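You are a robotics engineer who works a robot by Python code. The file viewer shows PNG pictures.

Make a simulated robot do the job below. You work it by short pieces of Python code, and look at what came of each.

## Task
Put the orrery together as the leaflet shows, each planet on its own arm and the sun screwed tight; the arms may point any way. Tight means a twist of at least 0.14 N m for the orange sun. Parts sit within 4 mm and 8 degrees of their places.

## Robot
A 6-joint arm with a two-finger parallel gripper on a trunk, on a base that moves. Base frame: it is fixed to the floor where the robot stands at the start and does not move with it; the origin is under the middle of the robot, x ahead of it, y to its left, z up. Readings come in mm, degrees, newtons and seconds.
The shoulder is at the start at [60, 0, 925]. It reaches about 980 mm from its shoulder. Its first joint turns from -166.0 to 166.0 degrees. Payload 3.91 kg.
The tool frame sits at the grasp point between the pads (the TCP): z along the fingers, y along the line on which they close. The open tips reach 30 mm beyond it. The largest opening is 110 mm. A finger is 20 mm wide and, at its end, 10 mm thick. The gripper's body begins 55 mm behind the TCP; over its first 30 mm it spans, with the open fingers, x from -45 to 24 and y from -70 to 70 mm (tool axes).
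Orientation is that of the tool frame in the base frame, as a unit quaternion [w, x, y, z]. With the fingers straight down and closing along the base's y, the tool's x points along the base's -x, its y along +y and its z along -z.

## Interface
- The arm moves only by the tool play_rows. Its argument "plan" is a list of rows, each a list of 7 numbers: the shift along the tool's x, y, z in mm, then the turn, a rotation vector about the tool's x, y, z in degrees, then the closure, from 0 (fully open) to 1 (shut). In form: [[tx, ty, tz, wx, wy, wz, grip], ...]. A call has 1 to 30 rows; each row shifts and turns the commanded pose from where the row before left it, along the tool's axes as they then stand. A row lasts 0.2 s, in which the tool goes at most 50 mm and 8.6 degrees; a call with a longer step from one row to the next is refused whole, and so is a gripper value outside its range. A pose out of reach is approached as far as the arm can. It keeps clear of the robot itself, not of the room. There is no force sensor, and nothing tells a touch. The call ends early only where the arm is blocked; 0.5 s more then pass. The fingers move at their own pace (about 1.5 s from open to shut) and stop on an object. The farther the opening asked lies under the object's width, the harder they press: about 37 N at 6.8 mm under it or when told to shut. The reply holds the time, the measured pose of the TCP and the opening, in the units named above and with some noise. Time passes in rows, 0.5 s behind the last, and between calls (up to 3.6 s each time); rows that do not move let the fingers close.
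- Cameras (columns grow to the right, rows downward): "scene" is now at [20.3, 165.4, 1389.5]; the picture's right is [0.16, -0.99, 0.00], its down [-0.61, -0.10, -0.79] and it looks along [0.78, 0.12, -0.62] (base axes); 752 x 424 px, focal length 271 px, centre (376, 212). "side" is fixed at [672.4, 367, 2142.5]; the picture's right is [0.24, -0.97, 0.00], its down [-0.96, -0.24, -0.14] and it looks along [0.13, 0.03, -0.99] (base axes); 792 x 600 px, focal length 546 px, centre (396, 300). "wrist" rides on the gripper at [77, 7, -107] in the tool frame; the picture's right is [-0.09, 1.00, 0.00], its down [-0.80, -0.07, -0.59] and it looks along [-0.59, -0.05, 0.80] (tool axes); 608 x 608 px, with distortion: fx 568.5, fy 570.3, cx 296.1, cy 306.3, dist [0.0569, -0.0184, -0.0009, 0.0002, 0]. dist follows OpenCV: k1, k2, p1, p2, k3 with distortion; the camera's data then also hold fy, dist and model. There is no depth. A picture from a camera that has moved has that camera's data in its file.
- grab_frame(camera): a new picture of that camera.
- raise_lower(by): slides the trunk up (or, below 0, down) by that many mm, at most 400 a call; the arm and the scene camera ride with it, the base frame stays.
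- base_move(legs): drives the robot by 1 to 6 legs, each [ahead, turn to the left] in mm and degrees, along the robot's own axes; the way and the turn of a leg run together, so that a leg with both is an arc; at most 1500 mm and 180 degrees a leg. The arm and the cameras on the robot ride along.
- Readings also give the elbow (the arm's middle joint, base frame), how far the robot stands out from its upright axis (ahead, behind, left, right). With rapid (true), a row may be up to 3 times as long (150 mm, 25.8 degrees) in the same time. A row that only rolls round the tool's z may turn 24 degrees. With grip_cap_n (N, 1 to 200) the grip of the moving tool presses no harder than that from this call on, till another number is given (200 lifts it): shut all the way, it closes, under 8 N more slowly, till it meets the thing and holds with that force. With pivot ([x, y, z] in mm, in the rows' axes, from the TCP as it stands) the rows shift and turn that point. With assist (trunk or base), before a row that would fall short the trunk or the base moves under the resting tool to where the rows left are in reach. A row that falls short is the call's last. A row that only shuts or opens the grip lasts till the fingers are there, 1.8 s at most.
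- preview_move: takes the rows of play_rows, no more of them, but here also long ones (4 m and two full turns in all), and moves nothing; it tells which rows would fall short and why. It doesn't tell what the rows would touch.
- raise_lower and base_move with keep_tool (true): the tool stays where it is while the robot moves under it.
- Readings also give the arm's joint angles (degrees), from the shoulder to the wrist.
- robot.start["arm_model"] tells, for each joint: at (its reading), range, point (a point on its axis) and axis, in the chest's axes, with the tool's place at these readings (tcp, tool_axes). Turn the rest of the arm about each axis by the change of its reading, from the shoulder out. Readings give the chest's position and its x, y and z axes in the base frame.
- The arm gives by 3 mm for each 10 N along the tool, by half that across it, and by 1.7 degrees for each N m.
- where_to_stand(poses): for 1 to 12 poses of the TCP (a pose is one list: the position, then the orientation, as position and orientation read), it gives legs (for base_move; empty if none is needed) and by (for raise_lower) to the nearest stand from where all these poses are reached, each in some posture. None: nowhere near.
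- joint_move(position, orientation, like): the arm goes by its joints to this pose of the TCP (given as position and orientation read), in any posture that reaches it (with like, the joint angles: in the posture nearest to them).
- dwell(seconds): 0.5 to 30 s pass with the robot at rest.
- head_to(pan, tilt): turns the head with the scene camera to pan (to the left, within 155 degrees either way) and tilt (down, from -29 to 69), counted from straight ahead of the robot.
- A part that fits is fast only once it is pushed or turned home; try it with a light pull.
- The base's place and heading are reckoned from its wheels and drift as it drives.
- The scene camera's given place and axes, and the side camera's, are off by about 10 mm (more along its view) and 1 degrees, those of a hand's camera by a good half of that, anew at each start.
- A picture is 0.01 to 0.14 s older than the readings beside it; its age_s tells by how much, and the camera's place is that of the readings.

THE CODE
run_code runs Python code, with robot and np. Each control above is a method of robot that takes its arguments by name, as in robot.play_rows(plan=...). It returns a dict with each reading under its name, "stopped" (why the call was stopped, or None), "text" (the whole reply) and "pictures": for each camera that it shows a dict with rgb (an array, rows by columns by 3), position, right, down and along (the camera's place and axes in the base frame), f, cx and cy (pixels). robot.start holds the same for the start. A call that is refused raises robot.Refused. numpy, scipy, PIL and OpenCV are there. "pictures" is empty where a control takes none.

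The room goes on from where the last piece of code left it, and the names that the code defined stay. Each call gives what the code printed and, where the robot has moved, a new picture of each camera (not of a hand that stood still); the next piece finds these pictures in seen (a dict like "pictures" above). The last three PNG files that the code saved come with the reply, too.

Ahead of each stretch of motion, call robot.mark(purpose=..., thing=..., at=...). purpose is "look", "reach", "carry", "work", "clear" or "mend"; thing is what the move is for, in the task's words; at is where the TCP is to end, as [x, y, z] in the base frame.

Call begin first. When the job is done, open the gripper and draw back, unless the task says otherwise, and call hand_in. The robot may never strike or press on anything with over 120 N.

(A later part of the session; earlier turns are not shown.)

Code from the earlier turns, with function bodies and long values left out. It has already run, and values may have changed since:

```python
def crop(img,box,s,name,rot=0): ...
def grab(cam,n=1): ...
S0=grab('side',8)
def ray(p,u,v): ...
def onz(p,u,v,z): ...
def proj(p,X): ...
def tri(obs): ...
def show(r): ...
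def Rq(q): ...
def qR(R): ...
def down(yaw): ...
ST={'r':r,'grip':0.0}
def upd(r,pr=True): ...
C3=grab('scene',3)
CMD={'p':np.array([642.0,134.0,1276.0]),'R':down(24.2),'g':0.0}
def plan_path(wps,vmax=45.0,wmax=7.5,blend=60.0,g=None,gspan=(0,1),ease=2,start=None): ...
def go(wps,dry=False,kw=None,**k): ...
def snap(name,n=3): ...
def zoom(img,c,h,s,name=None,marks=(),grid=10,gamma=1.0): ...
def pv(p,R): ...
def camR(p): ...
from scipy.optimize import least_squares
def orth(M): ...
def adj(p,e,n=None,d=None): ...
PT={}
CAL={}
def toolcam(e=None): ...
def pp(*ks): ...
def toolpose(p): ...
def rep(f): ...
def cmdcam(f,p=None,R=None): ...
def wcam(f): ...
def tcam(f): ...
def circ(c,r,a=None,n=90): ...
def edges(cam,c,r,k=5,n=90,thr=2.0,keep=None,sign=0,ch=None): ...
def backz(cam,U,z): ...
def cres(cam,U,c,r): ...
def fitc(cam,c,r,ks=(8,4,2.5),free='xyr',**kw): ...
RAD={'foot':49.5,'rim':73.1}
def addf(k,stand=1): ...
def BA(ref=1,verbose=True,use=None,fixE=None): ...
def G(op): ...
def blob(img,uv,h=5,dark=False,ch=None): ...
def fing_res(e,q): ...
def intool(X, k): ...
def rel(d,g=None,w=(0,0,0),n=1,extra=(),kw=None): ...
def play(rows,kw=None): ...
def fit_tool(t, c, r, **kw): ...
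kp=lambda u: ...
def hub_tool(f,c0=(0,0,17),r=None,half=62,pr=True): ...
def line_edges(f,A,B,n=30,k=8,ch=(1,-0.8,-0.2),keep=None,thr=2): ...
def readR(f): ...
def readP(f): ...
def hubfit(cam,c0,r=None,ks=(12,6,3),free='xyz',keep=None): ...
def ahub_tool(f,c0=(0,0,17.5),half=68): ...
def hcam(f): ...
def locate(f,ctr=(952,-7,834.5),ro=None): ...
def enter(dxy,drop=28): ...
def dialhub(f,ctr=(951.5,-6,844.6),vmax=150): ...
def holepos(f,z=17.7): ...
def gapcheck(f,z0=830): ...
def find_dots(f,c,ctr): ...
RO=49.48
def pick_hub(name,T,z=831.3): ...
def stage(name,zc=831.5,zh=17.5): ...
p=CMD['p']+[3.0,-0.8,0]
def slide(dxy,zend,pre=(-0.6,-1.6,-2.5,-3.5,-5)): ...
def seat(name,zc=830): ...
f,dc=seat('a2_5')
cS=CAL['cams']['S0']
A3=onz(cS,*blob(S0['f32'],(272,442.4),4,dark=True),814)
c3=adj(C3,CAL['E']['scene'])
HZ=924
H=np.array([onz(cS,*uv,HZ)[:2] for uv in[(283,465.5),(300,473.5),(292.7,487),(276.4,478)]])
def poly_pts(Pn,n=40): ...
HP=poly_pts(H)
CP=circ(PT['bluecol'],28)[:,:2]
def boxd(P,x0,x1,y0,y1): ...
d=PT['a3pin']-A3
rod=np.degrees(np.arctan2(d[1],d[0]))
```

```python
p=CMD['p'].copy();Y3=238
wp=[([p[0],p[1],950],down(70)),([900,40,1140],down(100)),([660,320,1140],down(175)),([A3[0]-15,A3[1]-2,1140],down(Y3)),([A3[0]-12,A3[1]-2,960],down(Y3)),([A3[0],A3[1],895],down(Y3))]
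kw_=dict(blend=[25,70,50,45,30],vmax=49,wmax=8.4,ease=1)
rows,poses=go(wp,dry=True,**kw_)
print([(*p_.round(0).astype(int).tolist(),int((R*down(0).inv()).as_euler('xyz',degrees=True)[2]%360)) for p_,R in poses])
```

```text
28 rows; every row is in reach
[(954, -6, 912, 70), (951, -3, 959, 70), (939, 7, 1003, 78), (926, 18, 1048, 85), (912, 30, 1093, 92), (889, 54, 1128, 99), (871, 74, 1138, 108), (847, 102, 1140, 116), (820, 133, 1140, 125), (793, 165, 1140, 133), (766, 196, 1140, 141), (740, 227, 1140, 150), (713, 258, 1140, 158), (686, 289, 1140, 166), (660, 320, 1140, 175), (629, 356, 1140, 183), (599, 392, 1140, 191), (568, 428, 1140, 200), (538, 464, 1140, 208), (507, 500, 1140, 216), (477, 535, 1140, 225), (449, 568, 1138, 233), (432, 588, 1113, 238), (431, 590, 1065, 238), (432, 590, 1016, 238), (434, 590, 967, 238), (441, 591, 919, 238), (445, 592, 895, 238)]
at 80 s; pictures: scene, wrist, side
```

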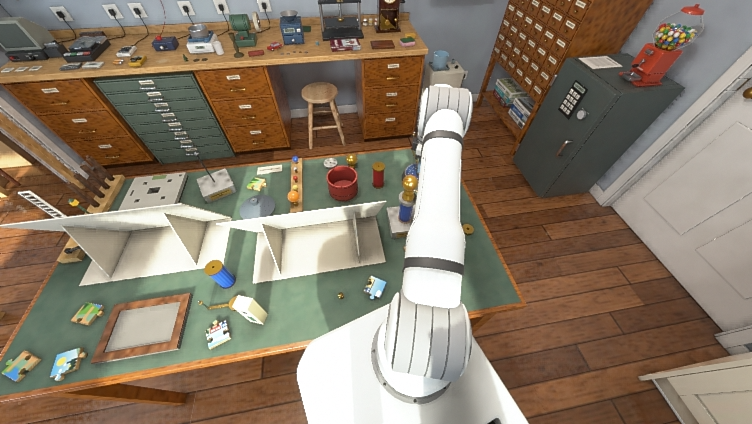

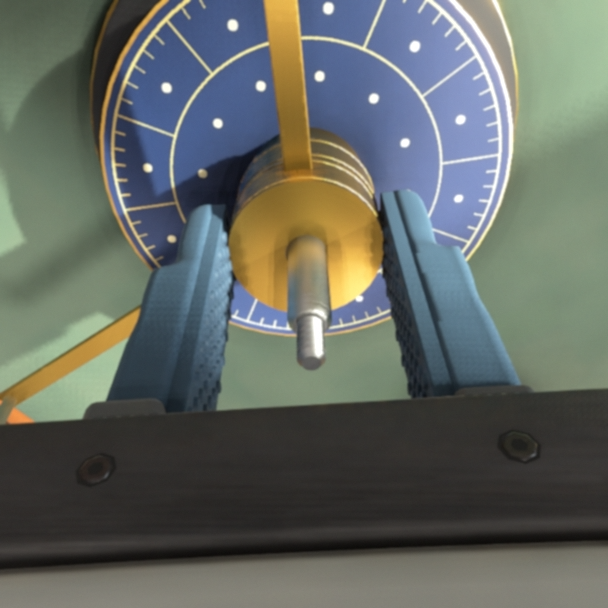

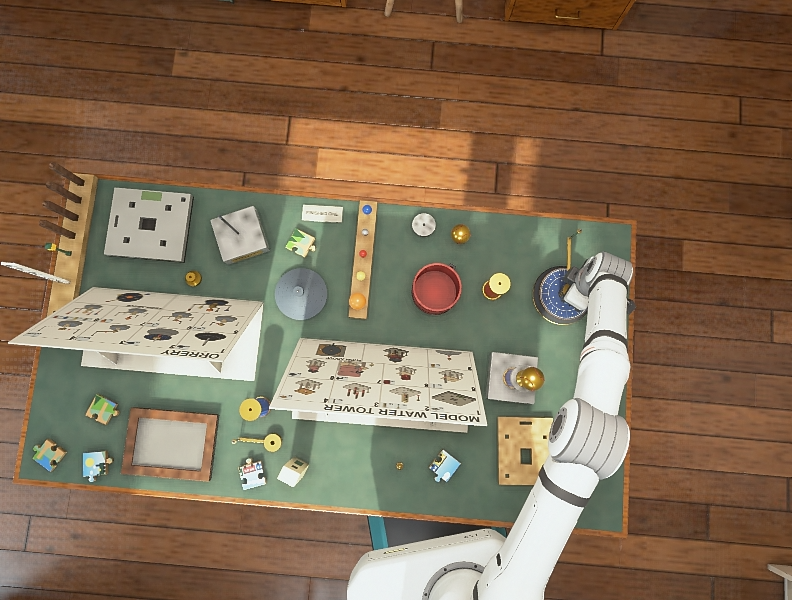

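```python
robot.mark(purpose='clear',thing='second-longest arm',at=[954,-6,960])
r=rel([0,0,0],g=G(56))
robot.mark(purpose='reach',thing='third arm',at=[float(A3[0]),float(A3[1]),832])
kw_['ease']=2
r=go(wp,**kw_);f=snap('a3_0',4);rep(f)
c=hcam(f)
a=fitc(c,A3,RAD['hub'],ks=(16,6,3),free='xyz',ch=[0.8,0.4,-0.3],sign=-1);print(a[0].round(2),a[3])
h=fitc(c,a[0],5.2,ks=(6,3),sign=1);print(h[0].round(2),h[1],h[3])
zoom(f['rgb'],(304,215),(304,215),2,'a.png',marks=[a[2],proj(c,np.c_[H,np.full(4,800)]),proj(c,circ([*PT['bluecol'][:2],898],28))],grid=40);
```

```text
t 80.9 pos [954.8, -6.3, 886.0] rpy [-7.000e-02 -9.000e-02  7.021e+01] open 56.4 J [34.2, 67.0, 0.0, 61.7, 0.0, 51.3, -80.1] stop None trunk [-599.0, 11.0] base [213.3, 87.5, 24.1]
  cmd [953.9  -5.5 888. ] err [ 0.9 -0.8 -2. ] [ 0.07 -0.09  0.21]
t 87.1 pos [443.0, 591.0, 893.5] rpy [ 1.600e-01  4.000e-02 -1.221e+02] open 56.4 J [-45.7, 47.0, 0.0, 108.1, -0.3, 24.9, -167.7] stop None trunk [-599.0, 11.0] base [213.3, 87.4, 24.1]
  rows 29 cmd [445.1 591.9 895. ] err [-2.1 -0.9 -1.5] [-0.04 -0.16 -0.1 ]
cam-tool - cmd [-3.14 -1.39 -2.06] [-0.12 -0.1  -0.02]
[445.6  590.81 816.11] (83, 90, 0.25)
[445.56 590.73 816.11] 5.051461878740697 (90, 90, 0.07)
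at 87 s; pictures: scene, wrist, side, a.png
```

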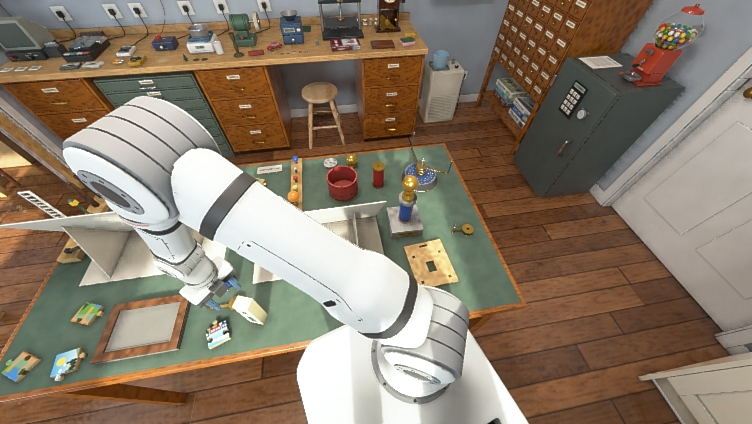

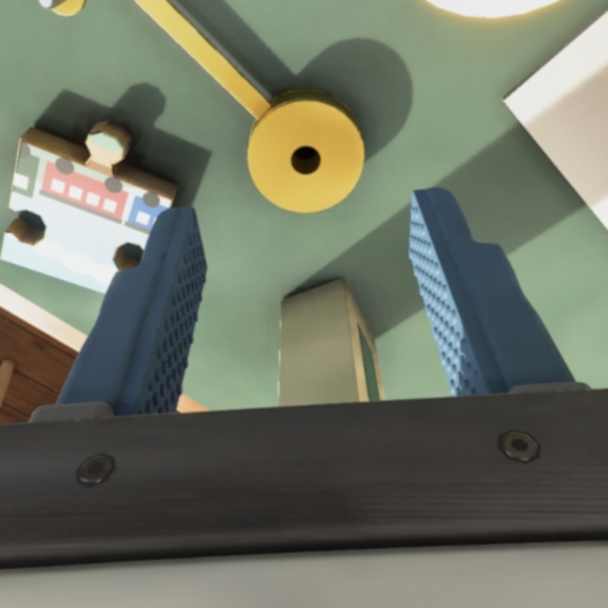

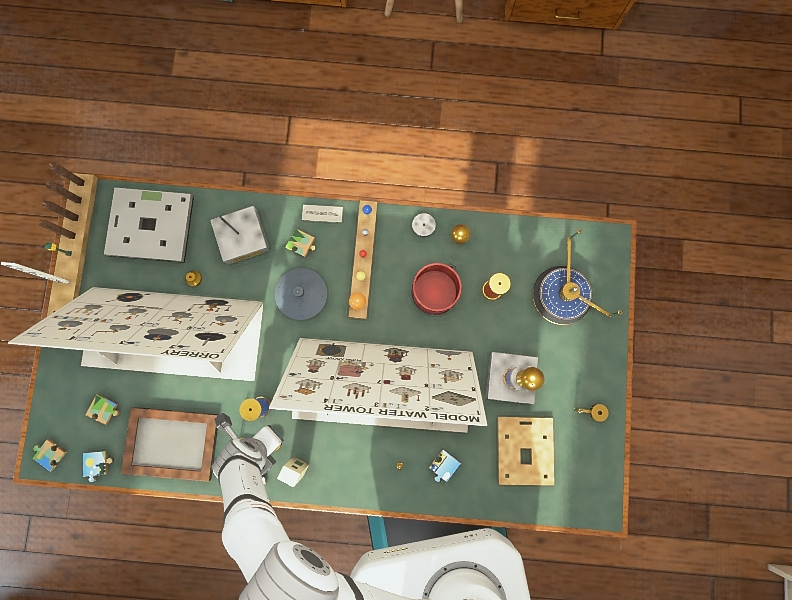

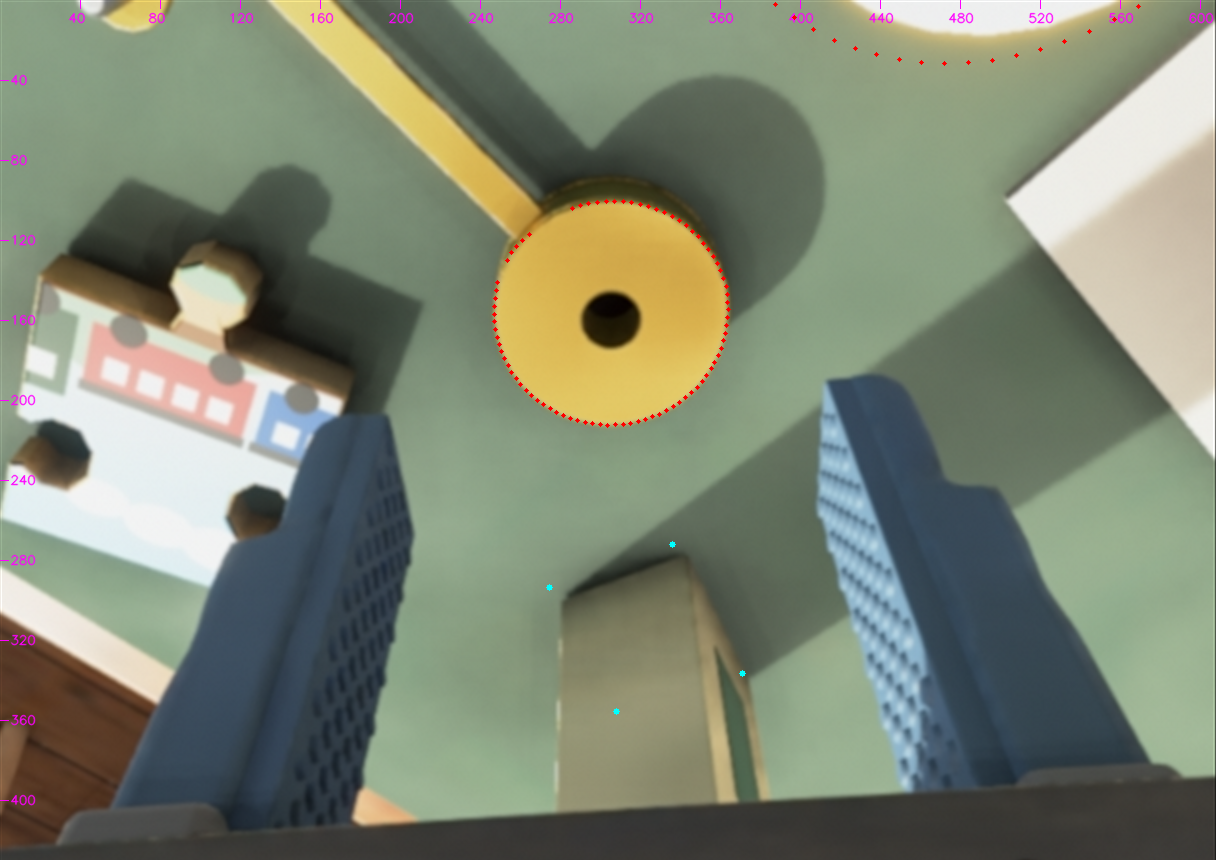

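```python
print([CMD['R'].inv().apply(onz(c,*uv,802)-h[0]).round(1) for uv in[(343,278),(282,299)]])
hp=pick_hub('a3',h[0],833.5)
```

```text
[array([-60.3,  11.9,  14.1]), array([-69.2, -15.3,  14.1])]
t 88.4 pos [444.2, 588.5, 831.6] rpy [ 1.600e-01  4.000e-02 -1.221e+02] open 56.4 J [-45.5, 54.7, 0.0, 105.8, -0.4, 19.4, -167.8] stop None trunk [-599.0, 11.0] base [213.3, 87.4, 24.1]
  rows 5 cmd [445.6 590.7 833.5] err [-1.4 -2.2 -1.9] [-0.04 -0.16 -0.1 ]
hole in tool [ 0.11 -0.97 17.39] 5.11 (90, 90, 0.11) world [444.85 591.31 809.11]
t 89.4 pos [444.1, 588.2, 831.8] rpy [ 1.600e-01  4.000e-02 -1.221e+02] open 39.5 J [-45.5, 54.7, 0.0, 105.9, -0.4, 19.5, -167.8] stop None trunk [-599.0, 11.0] base [213.3, 87.4, 24.1]
  cmd [445.6 590.7 833.5] err [-1.5 -2.5 -1.7] [-0.04 -0.16 -0.1 ]
hole in tool [ 0.58  0.06 17.39] 5.11 (90, 90, 0.11) world [445.97 591.17 809.11]
rim [ 2.61  0.15 15.09] (56, 57, 0.32)
at 89 s; pictures: scene, wrist, side
```

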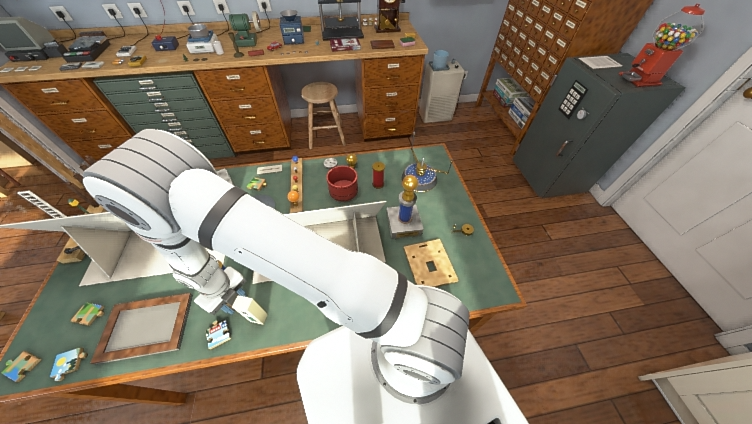

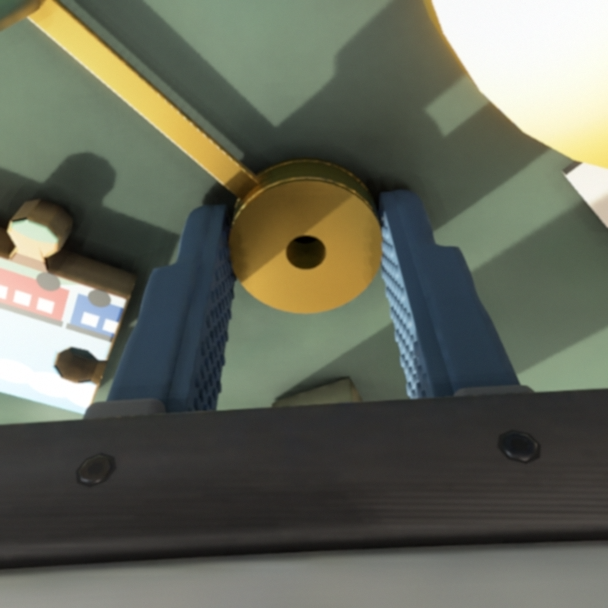

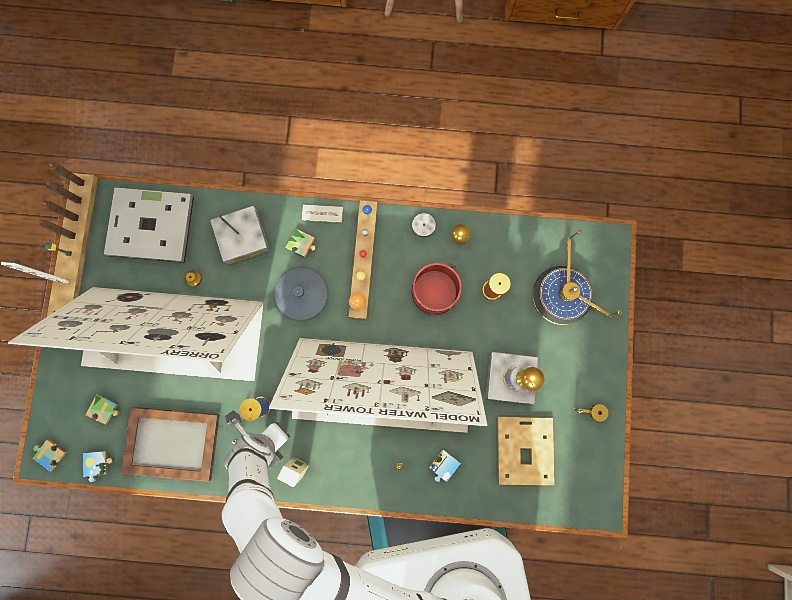

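```python
SH=np.array([953.3,-5.8,916.0]);YW=92
tgt=SH-down(YW).apply([0.55,0,0]);tgt[2]=960
p=CMD['p'].copy()
wp=[([p[0],p[1],915],down(Y3)),([p[0]-12,p[1]-2,1000],down(Y3)),([p[0]-12,p[1]-2,1142],down(Y3)),([680,310,1142],down(168)),([915,25,1142],down(104)),([tgt[0],tgt[1],1010],down(YW)),(tgt,down(YW))]
kw_=dict(blend=[25,30,42,50,80,25],vmax=47,wmax=8.4,ease=2)
rows,poses=go(wp,dry=True,**kw_)
print([(*p_.round(0).astype(int).tolist(),int((R*down(0).inv()).as_euler('xyz',degrees=True)[2]%360)) for p_,R in poses])
if len(rows)<=30:
    robot.mark(purpose='carry',thing='third arm',at=[float(tgt[0]),float(tgt[1]),904])
    r=go(wp,**kw_)
    f,d,x=stage('a3_3',832.5)
```

```text
29 rows; every row is in reach
[(446, 591, 849, 238), (446, 591, 880, 238), (444, 590, 927, 238), (437, 589, 973, 238), (434, 589, 1020, 238), (434, 589, 1067, 238), (434, 588, 1113, 238), (450, 570, 1140, 234), (475, 542, 1142, 226), (504, 509, 1142, 217), (534, 475, 1142, 209), (563, 442, 1142, 201), (593, 409, 1142, 192), (622, 375, 1142, 184), (652, 342, 1142, 176), (681, 309, 1142, 167), (711, 273, 1142, 159), (740, 237, 1142, 151), (770, 201, 1142, 143), (800, 165, 1142, 135), (830, 128, 1142, 127), (859, 92, 1142, 119), (886, 60, 1140, 110), (906, 38, 1128, 103), (928, 15, 1095, 99), (941, 4, 1051, 95), (952, -4, 1007, 92), (953, -5, 976, 92), (953, -5, 960, 92)]
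t 95.8 pos [951.5, -5.0, 958.5] rpy [ 0.16 -0.17 92.27] open 39.5 J [34.2, 60.1, 0.0, 64.1, 0.2, 56.0, -102.3] stop None trunk [-599.0, 11.0] base [213.3, 87.4, 24.1]
  rows 29 cmd [953.3  -5.3 960. ] err [-1.8  0.3 -1.5] [0.16 0.16 0.27]
cam-tool - cmd [-3.   -0.55 -1.15] [0.26 0.17 0.26]
hole in tool [ 0.5   0.05 17.5 ] 5.15 (77, 90, 0.17) world [953.18  -5.66 935.5 ]
dots 10 centre [954.66  -5.76 833.64] ang -0.8 ro 50.84 rms 0.17
offset to shaft [ 1.48 -0.1 ]
at 96 s; pictures: scene, wrist, side
```

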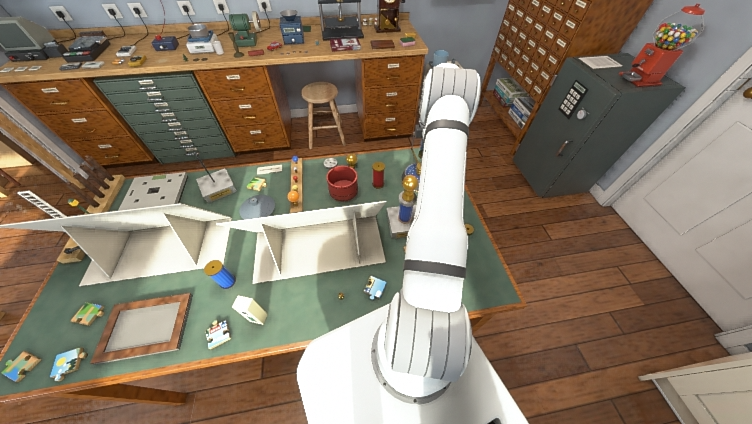

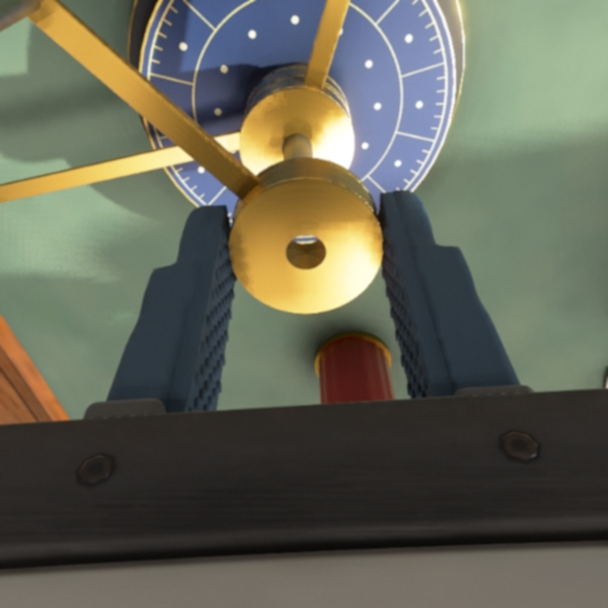

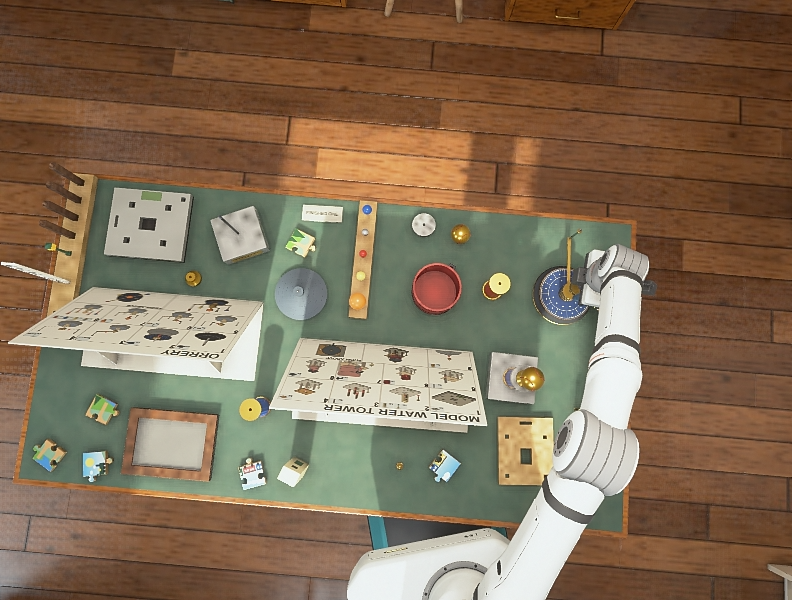

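```python
p=CMD['p']+[1.1,-0.1,0]
r=go([(p+[0,0,-7],None),(p+[0,0,-18],None)],vmax=7,ease=1,blend=2)
f,d,x=stage('a3_4',833)
zoom(f['rgb'],(305,245),(80,75),5,'a.png',gamma=0.8);
```

```text
t 97.0 pos [952.4, -5.8, 941.7] rpy [ 0.16 -0.17 92.27] open 39.5 J [34.2, 61.9, 0.0, 63.1, 0.2, 55.2, -102.4] stop None trunk [-599.0, 11.0] base [213.3, 87.4, 24.1]
  rows 4 cmd [954.4  -5.4 942. ] err [-2.  -0.4 -0.3] [0.16 0.16 0.27]
cam-tool - cmd [-0.87 -1.    0.61] [0.24 0.17 0.24]
hole in tool [ 0.54  0.05 17.5 ] 5.16 (76, 78, 0.09) world [954.28  -5.81 917.5 ]
dots 10 centre [953.06  -4.97 831.63] ang -0.8 ro 50.84 rms 0.32
offset to shaft [-1.22  0.83]
at 97 s; pictures: scene, wrist, side, a.png
```

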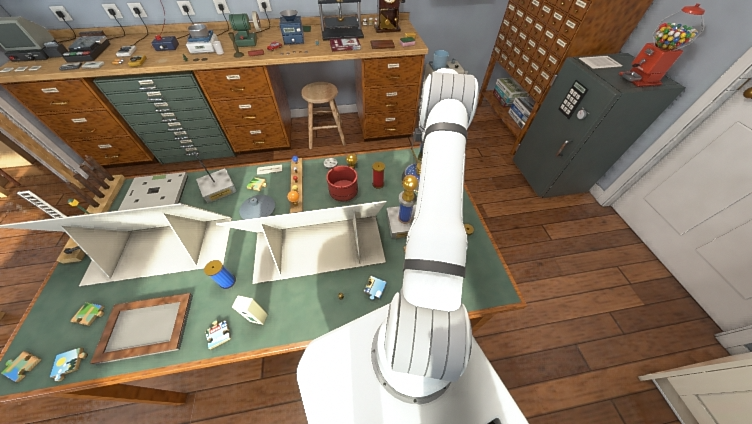

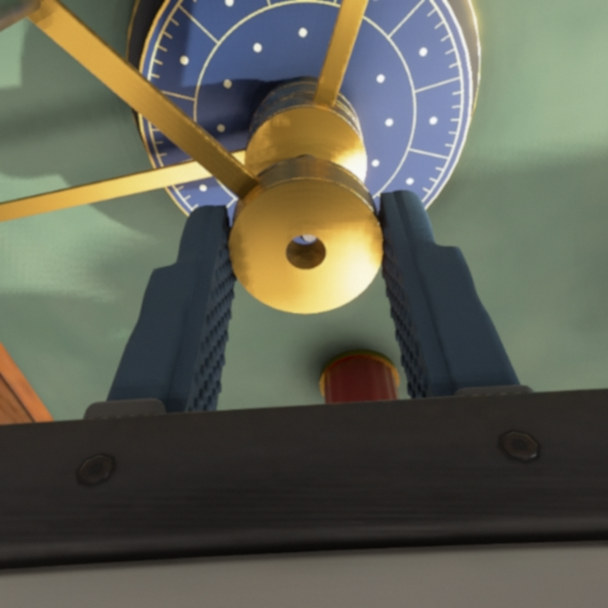

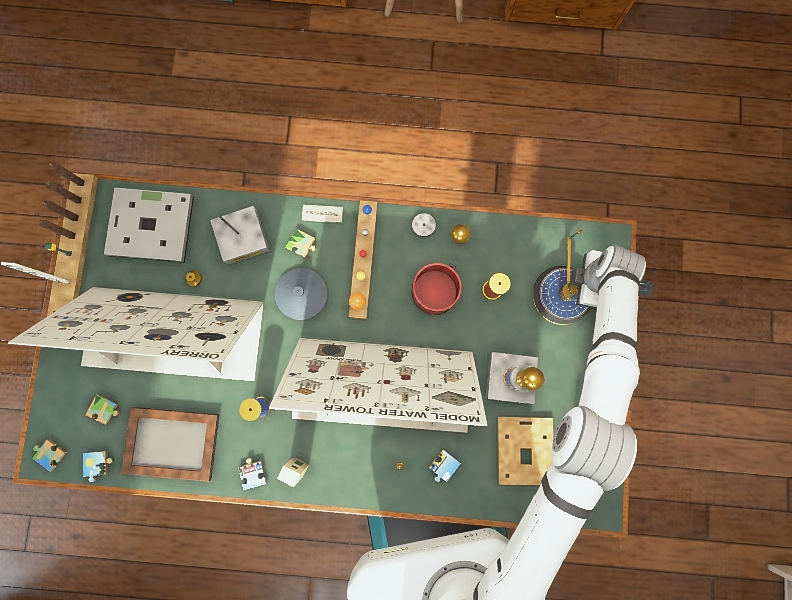

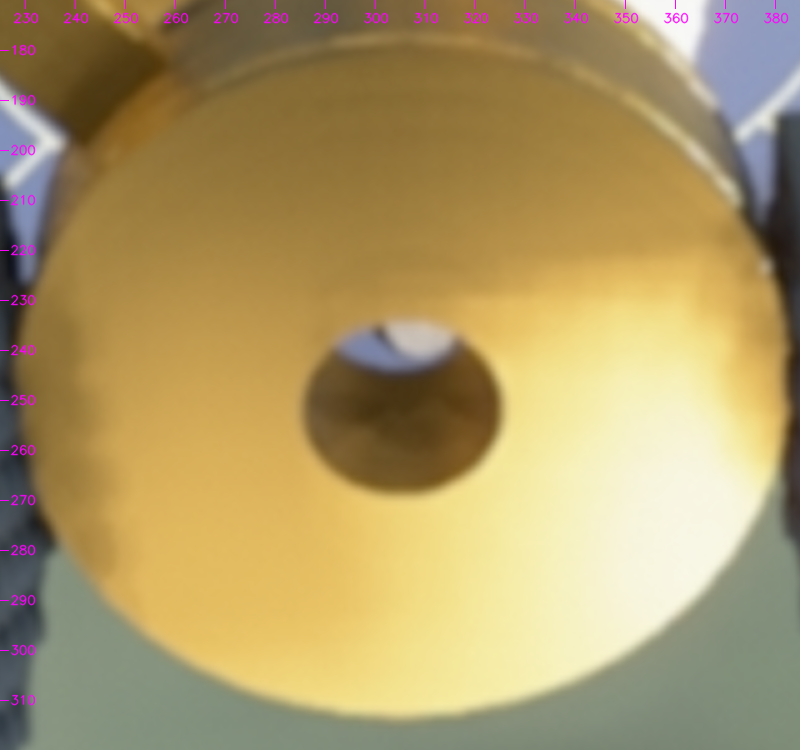

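```python
r=slide((-1.05,0.6),902.0)
f,dc=seat('a3_5',829)
```

```text
t 99.0 pos [952.5, -6.4, 907.2] rpy [ 8.000e-02 -8.000e-02  9.227e+01] open 39.5 J [34.2, 65.2, 0.0, 62.5, 0.1, 52.5, -102.3] stop None trunk [-599.0, 11.0] base [213.3, 87.4, 24.1]
  cmd [953.3  -4.8 902. ] err [-0.8 -1.6  5.2] [0.08 0.08 0.27]
cam-tool - cmd [-0.47 -2.39  5.24] [0.03 0.07 0.2 ]
dots 8 centre [953.03  -4.41 827.84] ang -30.9 ro 50.84 rms 0.12
disc in tool [-0.35  0.29 74.16]
hub top tool z [18.53] (23, 27, 0.42) over disc [55.63]
at 99 s; pictures: scene, wrist, side
```

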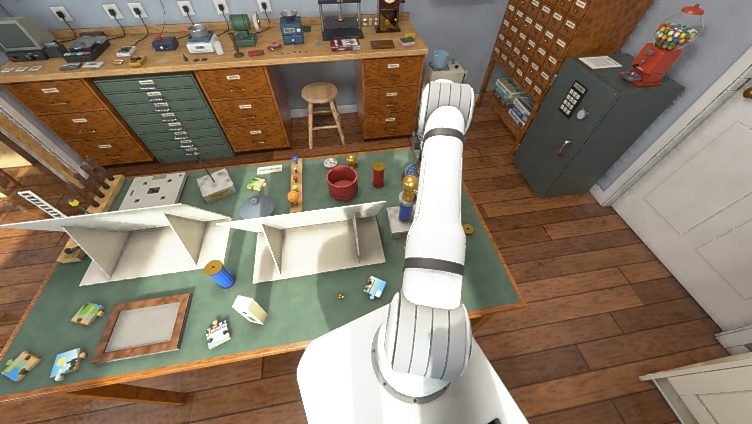

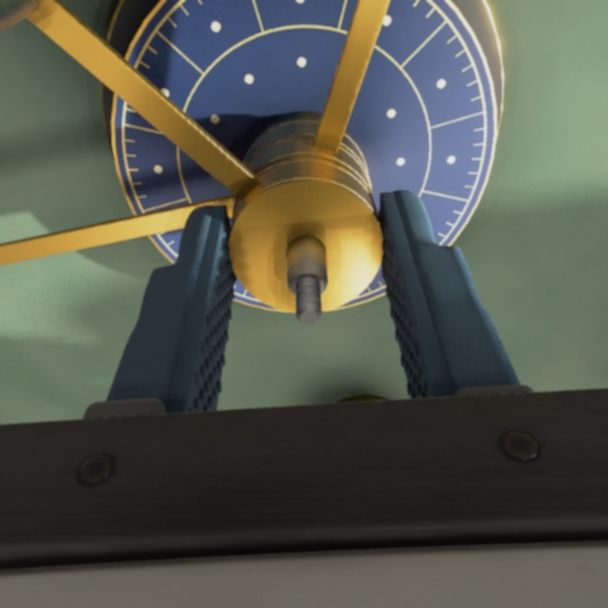

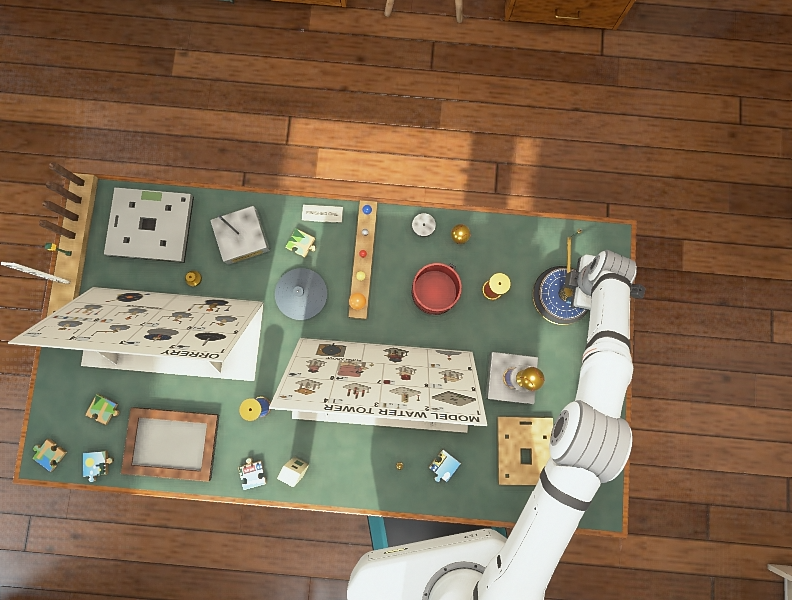

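```python
robot.mark(purpose='clear',thing='third arm',at=[953,-5,985])
r=play([[0,0,-3,0,0,0,1],[0,0,0,0,0,0,G(56)]])
A4=np.array([694.3,-146.2,814]);y4=96
p=CMD['p'].copy()
robot.mark(purpose='reach',thing='shortest arm',at=[694,-146,832])
wp=[([p[0],p[1],990],down(92)),([A4[0]+10,A4[1],970],down(y4)),([A4[0],A4[1],885],down(y4))]
r=go(wp,blend=[35,60]);f=snap('a4_0',4);rep(f)
c=hcam(f)
a=fitc(c,A4,RAD['hub'],ks=(14,6,3),free='xyz',ch=[0.8,0.4,-0.3],sign=-1);print(a[0].round(2),a[3])
h=fitc(c,a[0],5.2,ks=(6,3),sign=1);print(h[0].round(2),h[1],h[3])
```

```text
t 99.9 pos [952.5, -6.0, 904.9] rpy [ 8.000e-02 -8.000e-02  9.227e+01] open 56.3 J [34.2, 65.2, 0.0, 62.6, 0.1, 52.4, -102.3] stop None trunk [-599.0, 11.0] base [213.3, 87.5, 24.1]
  cmd [953.3  -4.8 905. ] err [-0.8 -1.2 -0.1] [0.08 0.08 0.27]
t 102.8 pos [692.3, -148.0, 886.3] rpy [-8.000e-02  9.000e-02  9.616e+01] open 56.3 J [55.8, 47.2, 0.0, 110.2, -0.1, 22.4, -127.5] stop None trunk [-599.0, 11.0] base [213.3, 87.4, 24.1]
  rows 12 cmd [ 694.3 -146.2  885. ] err [-2.  -1.8  1.3] [-0.08 -0.09  0.16]
cam-tool - cmd [-2.66 -1.94  1.01] [-0.07 -0.1  -0.  ]
[ 696.8  -147.28  814.42] (85, 86, 0.19)
[ 696.8  -147.3   814.42] 5.054322374632413 (90, 90, 0.07)
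at 103 s; pictures: scene, wrist, side
```

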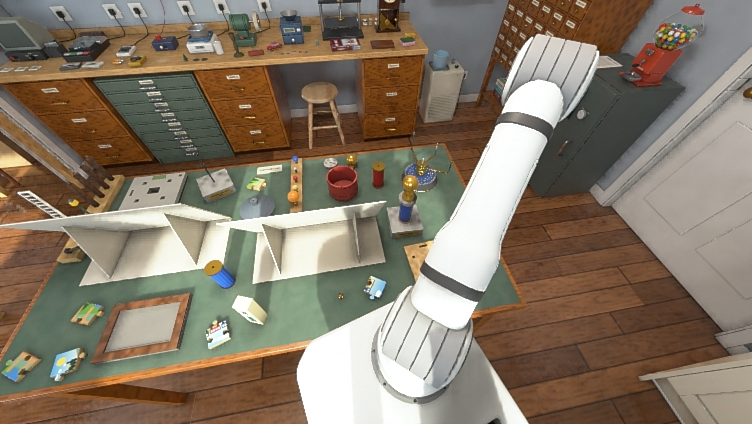

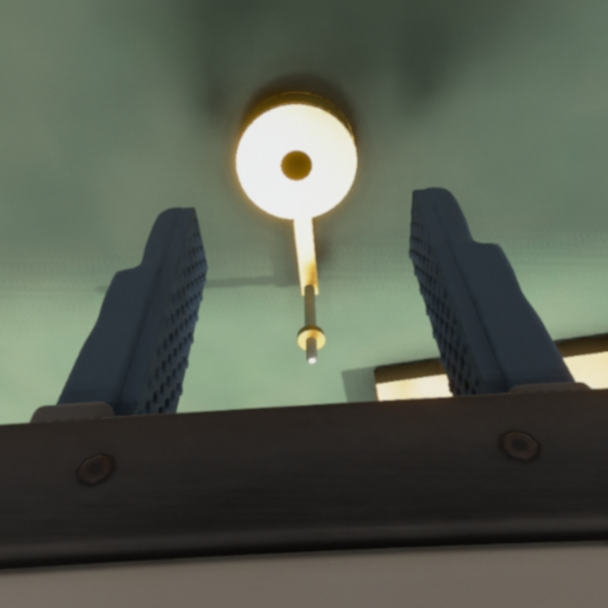

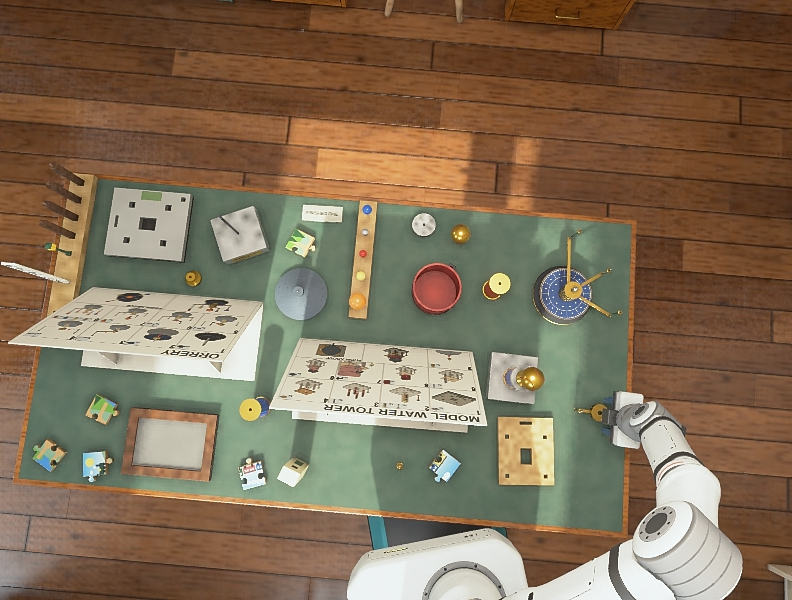

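```python
hp=pick_hub('a4',h[0]+[-0.5,0.3,0],831.6)
if 37<ST['r']['opening']<41 and abs(hp[0])<3:
    SH=np.array([953.5,-5.6,916.0]);YW=96
    tgt=SH-down(YW).apply([hp[0],0,0]);tgt[2]=960
    p=CMD['p'].copy()
    wp=[([p[0],p[1],985],down(YW)),([tgt[0],tgt[1],1005],down(YW)),(tgt,down(YW))]
    robot.mark(purpose='carry',thing='shortest arm',at=[float(tgt[0]),float(tgt[1]),919])
    r=go(wp,blend=[70,30],vmax=36)
    f,d,x=stage('a4_3',832.5)
```

```text
t 104.0 pos [695.0, -148.0, 832.5] rpy [ 0.    0.   96.16] open 56.3 J [55.8, 54.3, 0.0, 107.3, -0.2, 18.4, -127.4] stop None trunk [-599.0, 11.0] base [213.3, 87.4, 24.1]
  rows 4 cmd [ 696.3 -147.   831.6] err [-1.3 -1.   0.9] [-0.   -0.    0.16]
hole in tool [-1.000e-01 -1.000e-02  1.718e+01] 5.12 (90, 90, 0.08) world [ 696.24 -146.91  807.42]
t 105.1 pos [695.4, -147.9, 832.4] rpy [ 1.600e-01 -1.000e-02  9.616e+01] open 39.4 J [55.8, 54.3, 0.0, 107.2, -0.2, 18.5, -127.3] stop None trunk [-599.0, 11.0] base [213.3, 87.4, 24.1]
  cmd [ 696.3 -147.   831.6] err [-0.9 -0.9  0.8] [-0.01  0.16  0.16]
hole in tool [-0.39  0.08 17.18] 5.13 (90, 90, 0.1) world [ 696.09 -146.64  807.42]
rim [-8.400e-01  1.000e-02  1.776e+01] (58, 58, 0.21)
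t 108.6 pos [953.1, -6.4, 962.1] rpy [ 1.6e-01 -1.0e-02  9.6e+01] open 39.4 J [34.2, 60.0, 0.0, 63.7, -0.1, 56.3, -105.9] stop None trunk [-599.0, 11.0] base [213.3, 87.5, 24.1]
  rows 15 cmd [953.5  -6.  960. ] err [-0.4 -0.4  2.1] [-0.01  0.16  0.  ]
cam-tool - cmd [-1.17 -0.75  2.3 ] [-0.01  0.11  0.05]
hole in tool [-0.54  0.04 17.5 ] 5.19 (74, 80, 0.19) world [953.38  -5.45 935.5 ]
dots 8 centre [953.27  -5.06 830.36] ang -0.9 ro 50.84 rms 0.07
offset to shaft [-0.11  0.39]
at 109 s; pictures: scene, wrist, side
```

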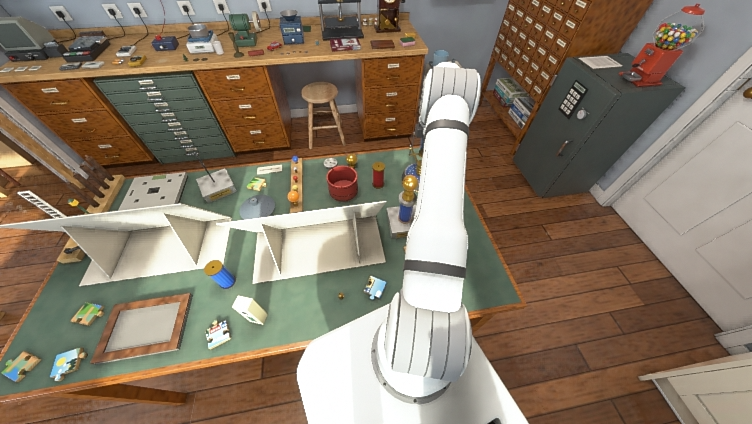

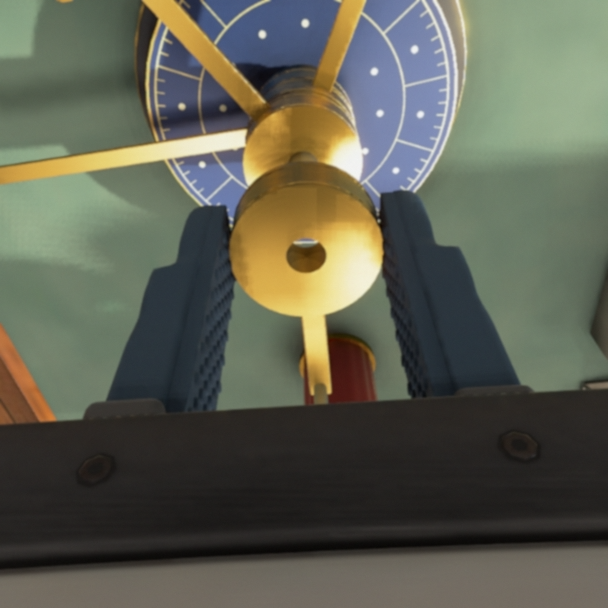

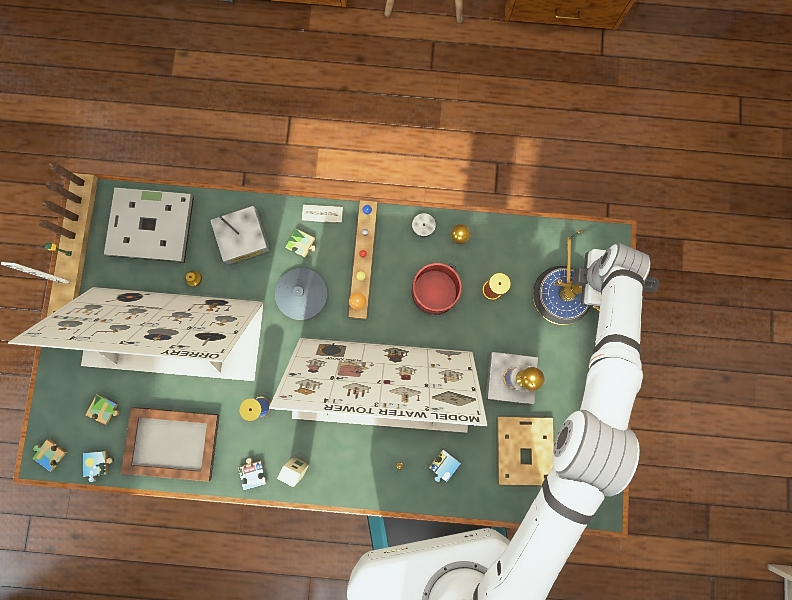

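```python
p=CMD['p']+[-0.2,0.3,0]
r=go([(p+[0,0,-7],None),(p+[0,0,-20],None)],vmax=7,ease=1,blend=2)
f,d,x=stage('a4_4',831)
zoom(f['rgb'],(305,245),(80,75),5,'a.png',gamma=0.8);
```

```text
t 109.7 pos [952.2, -7.6, 939.9] rpy [ 1.600e-01 -1.000e-02  9.616e+01] open 39.4 J [34.3, 61.8, 0.0, 63.6, -0.1, 54.6, -106.0] stop None trunk [-599.0, 11.0] base [213.3, 87.4, 24.1]
  rows 4 cmd [953.3  -5.7 940. ] err [-1.1 -1.9 -0.1] [-0.01  0.16  0.16]
cam-tool - cmd [-1.93 -2.21  0.24] [-0.04  0.02 -0.  ]
hole in tool [-0.53  0.03 17.5 ] 5.19 (74, 79, 0.11) world [953.21  -5.17 915.5 ]
dots 7 centre [953.26  -4.43 831.47] ang -0.8 ro 50.84 rms 0.08
offset to shaft [0.04 0.74]
at 110 s; pictures: scene, wrist, side, a.png
```

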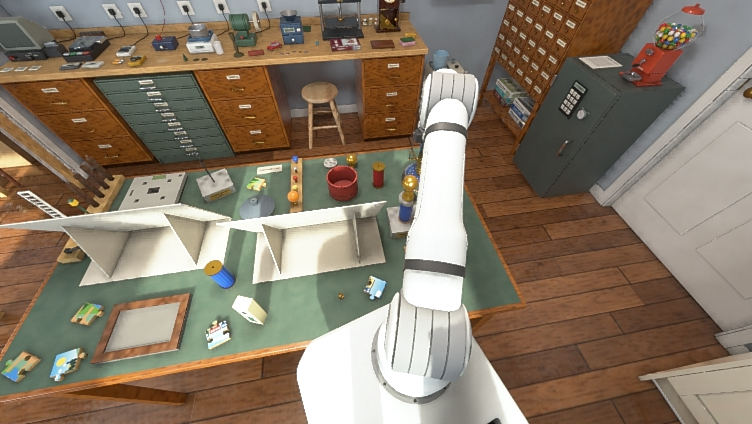

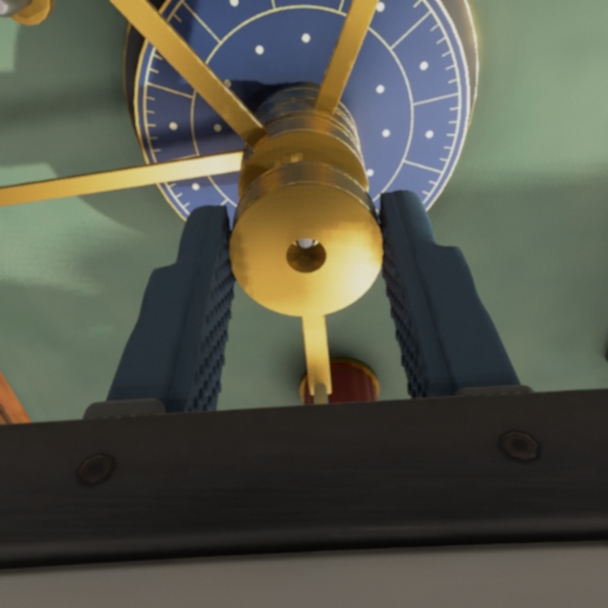

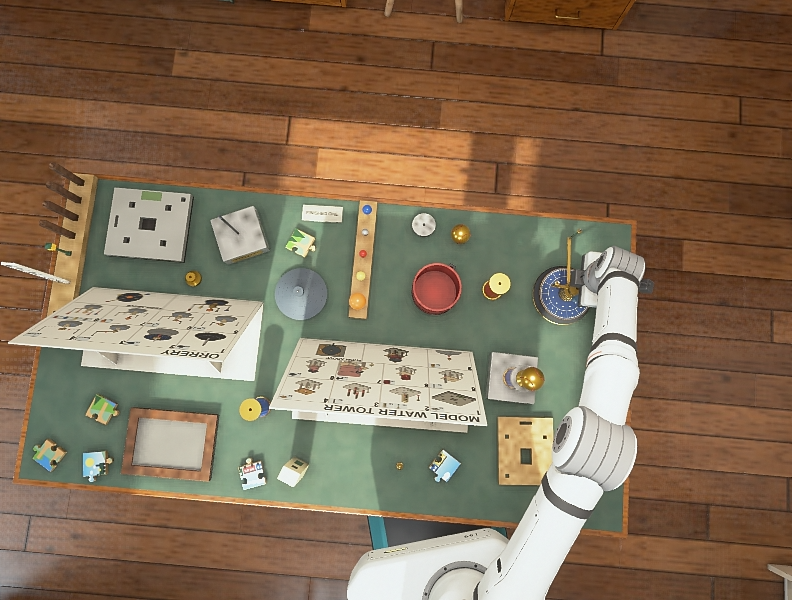

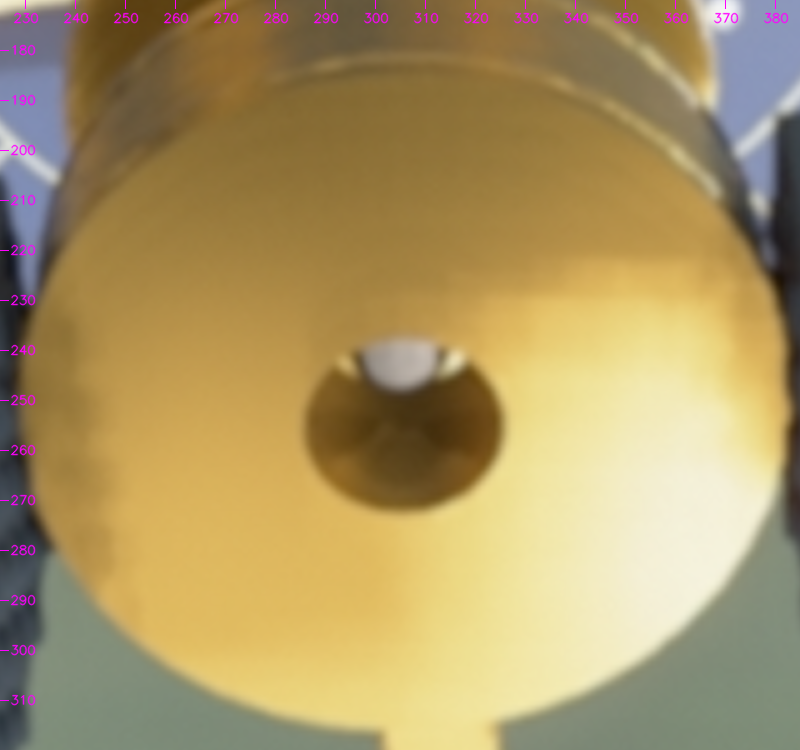

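```python
r=slide((0.0,0.5),916.3)
f,dc=seat('a4_5',829)
zoom(f['rgb'],(305,220),(110,130),4,'a.png',gamma=0.8);
```

```text
t 111.2 pos [951.7, -5.4, 919.8] rpy [9.0e-02 2.4e-01 9.6e+01] open 39.4 J [34.2, 63.9, 0.0, 62.9, -0.2, 53.2, -105.8] stop None trunk [-599.0, 11.0] base [213.3, 87.4, 24.1]
  cmd [953.3  -5.2 916.3] err [-1.6 -0.2  3.5] [-0.25  0.07  0.  ]
cam-tool - cmd [-0.78 -2.76  3.54] [-0.12  0.01  0.04]
dots 8 centre [953.02  -4.09 828.36] ang -0.9 ro 50.84 rms 0.1
disc in tool [-1.12  0.21 87.94]
hub top tool z [17.87] (26, 29, 0.22) over disc [70.07]
at 111 s; pictures: scene, wrist, side, a.png
```

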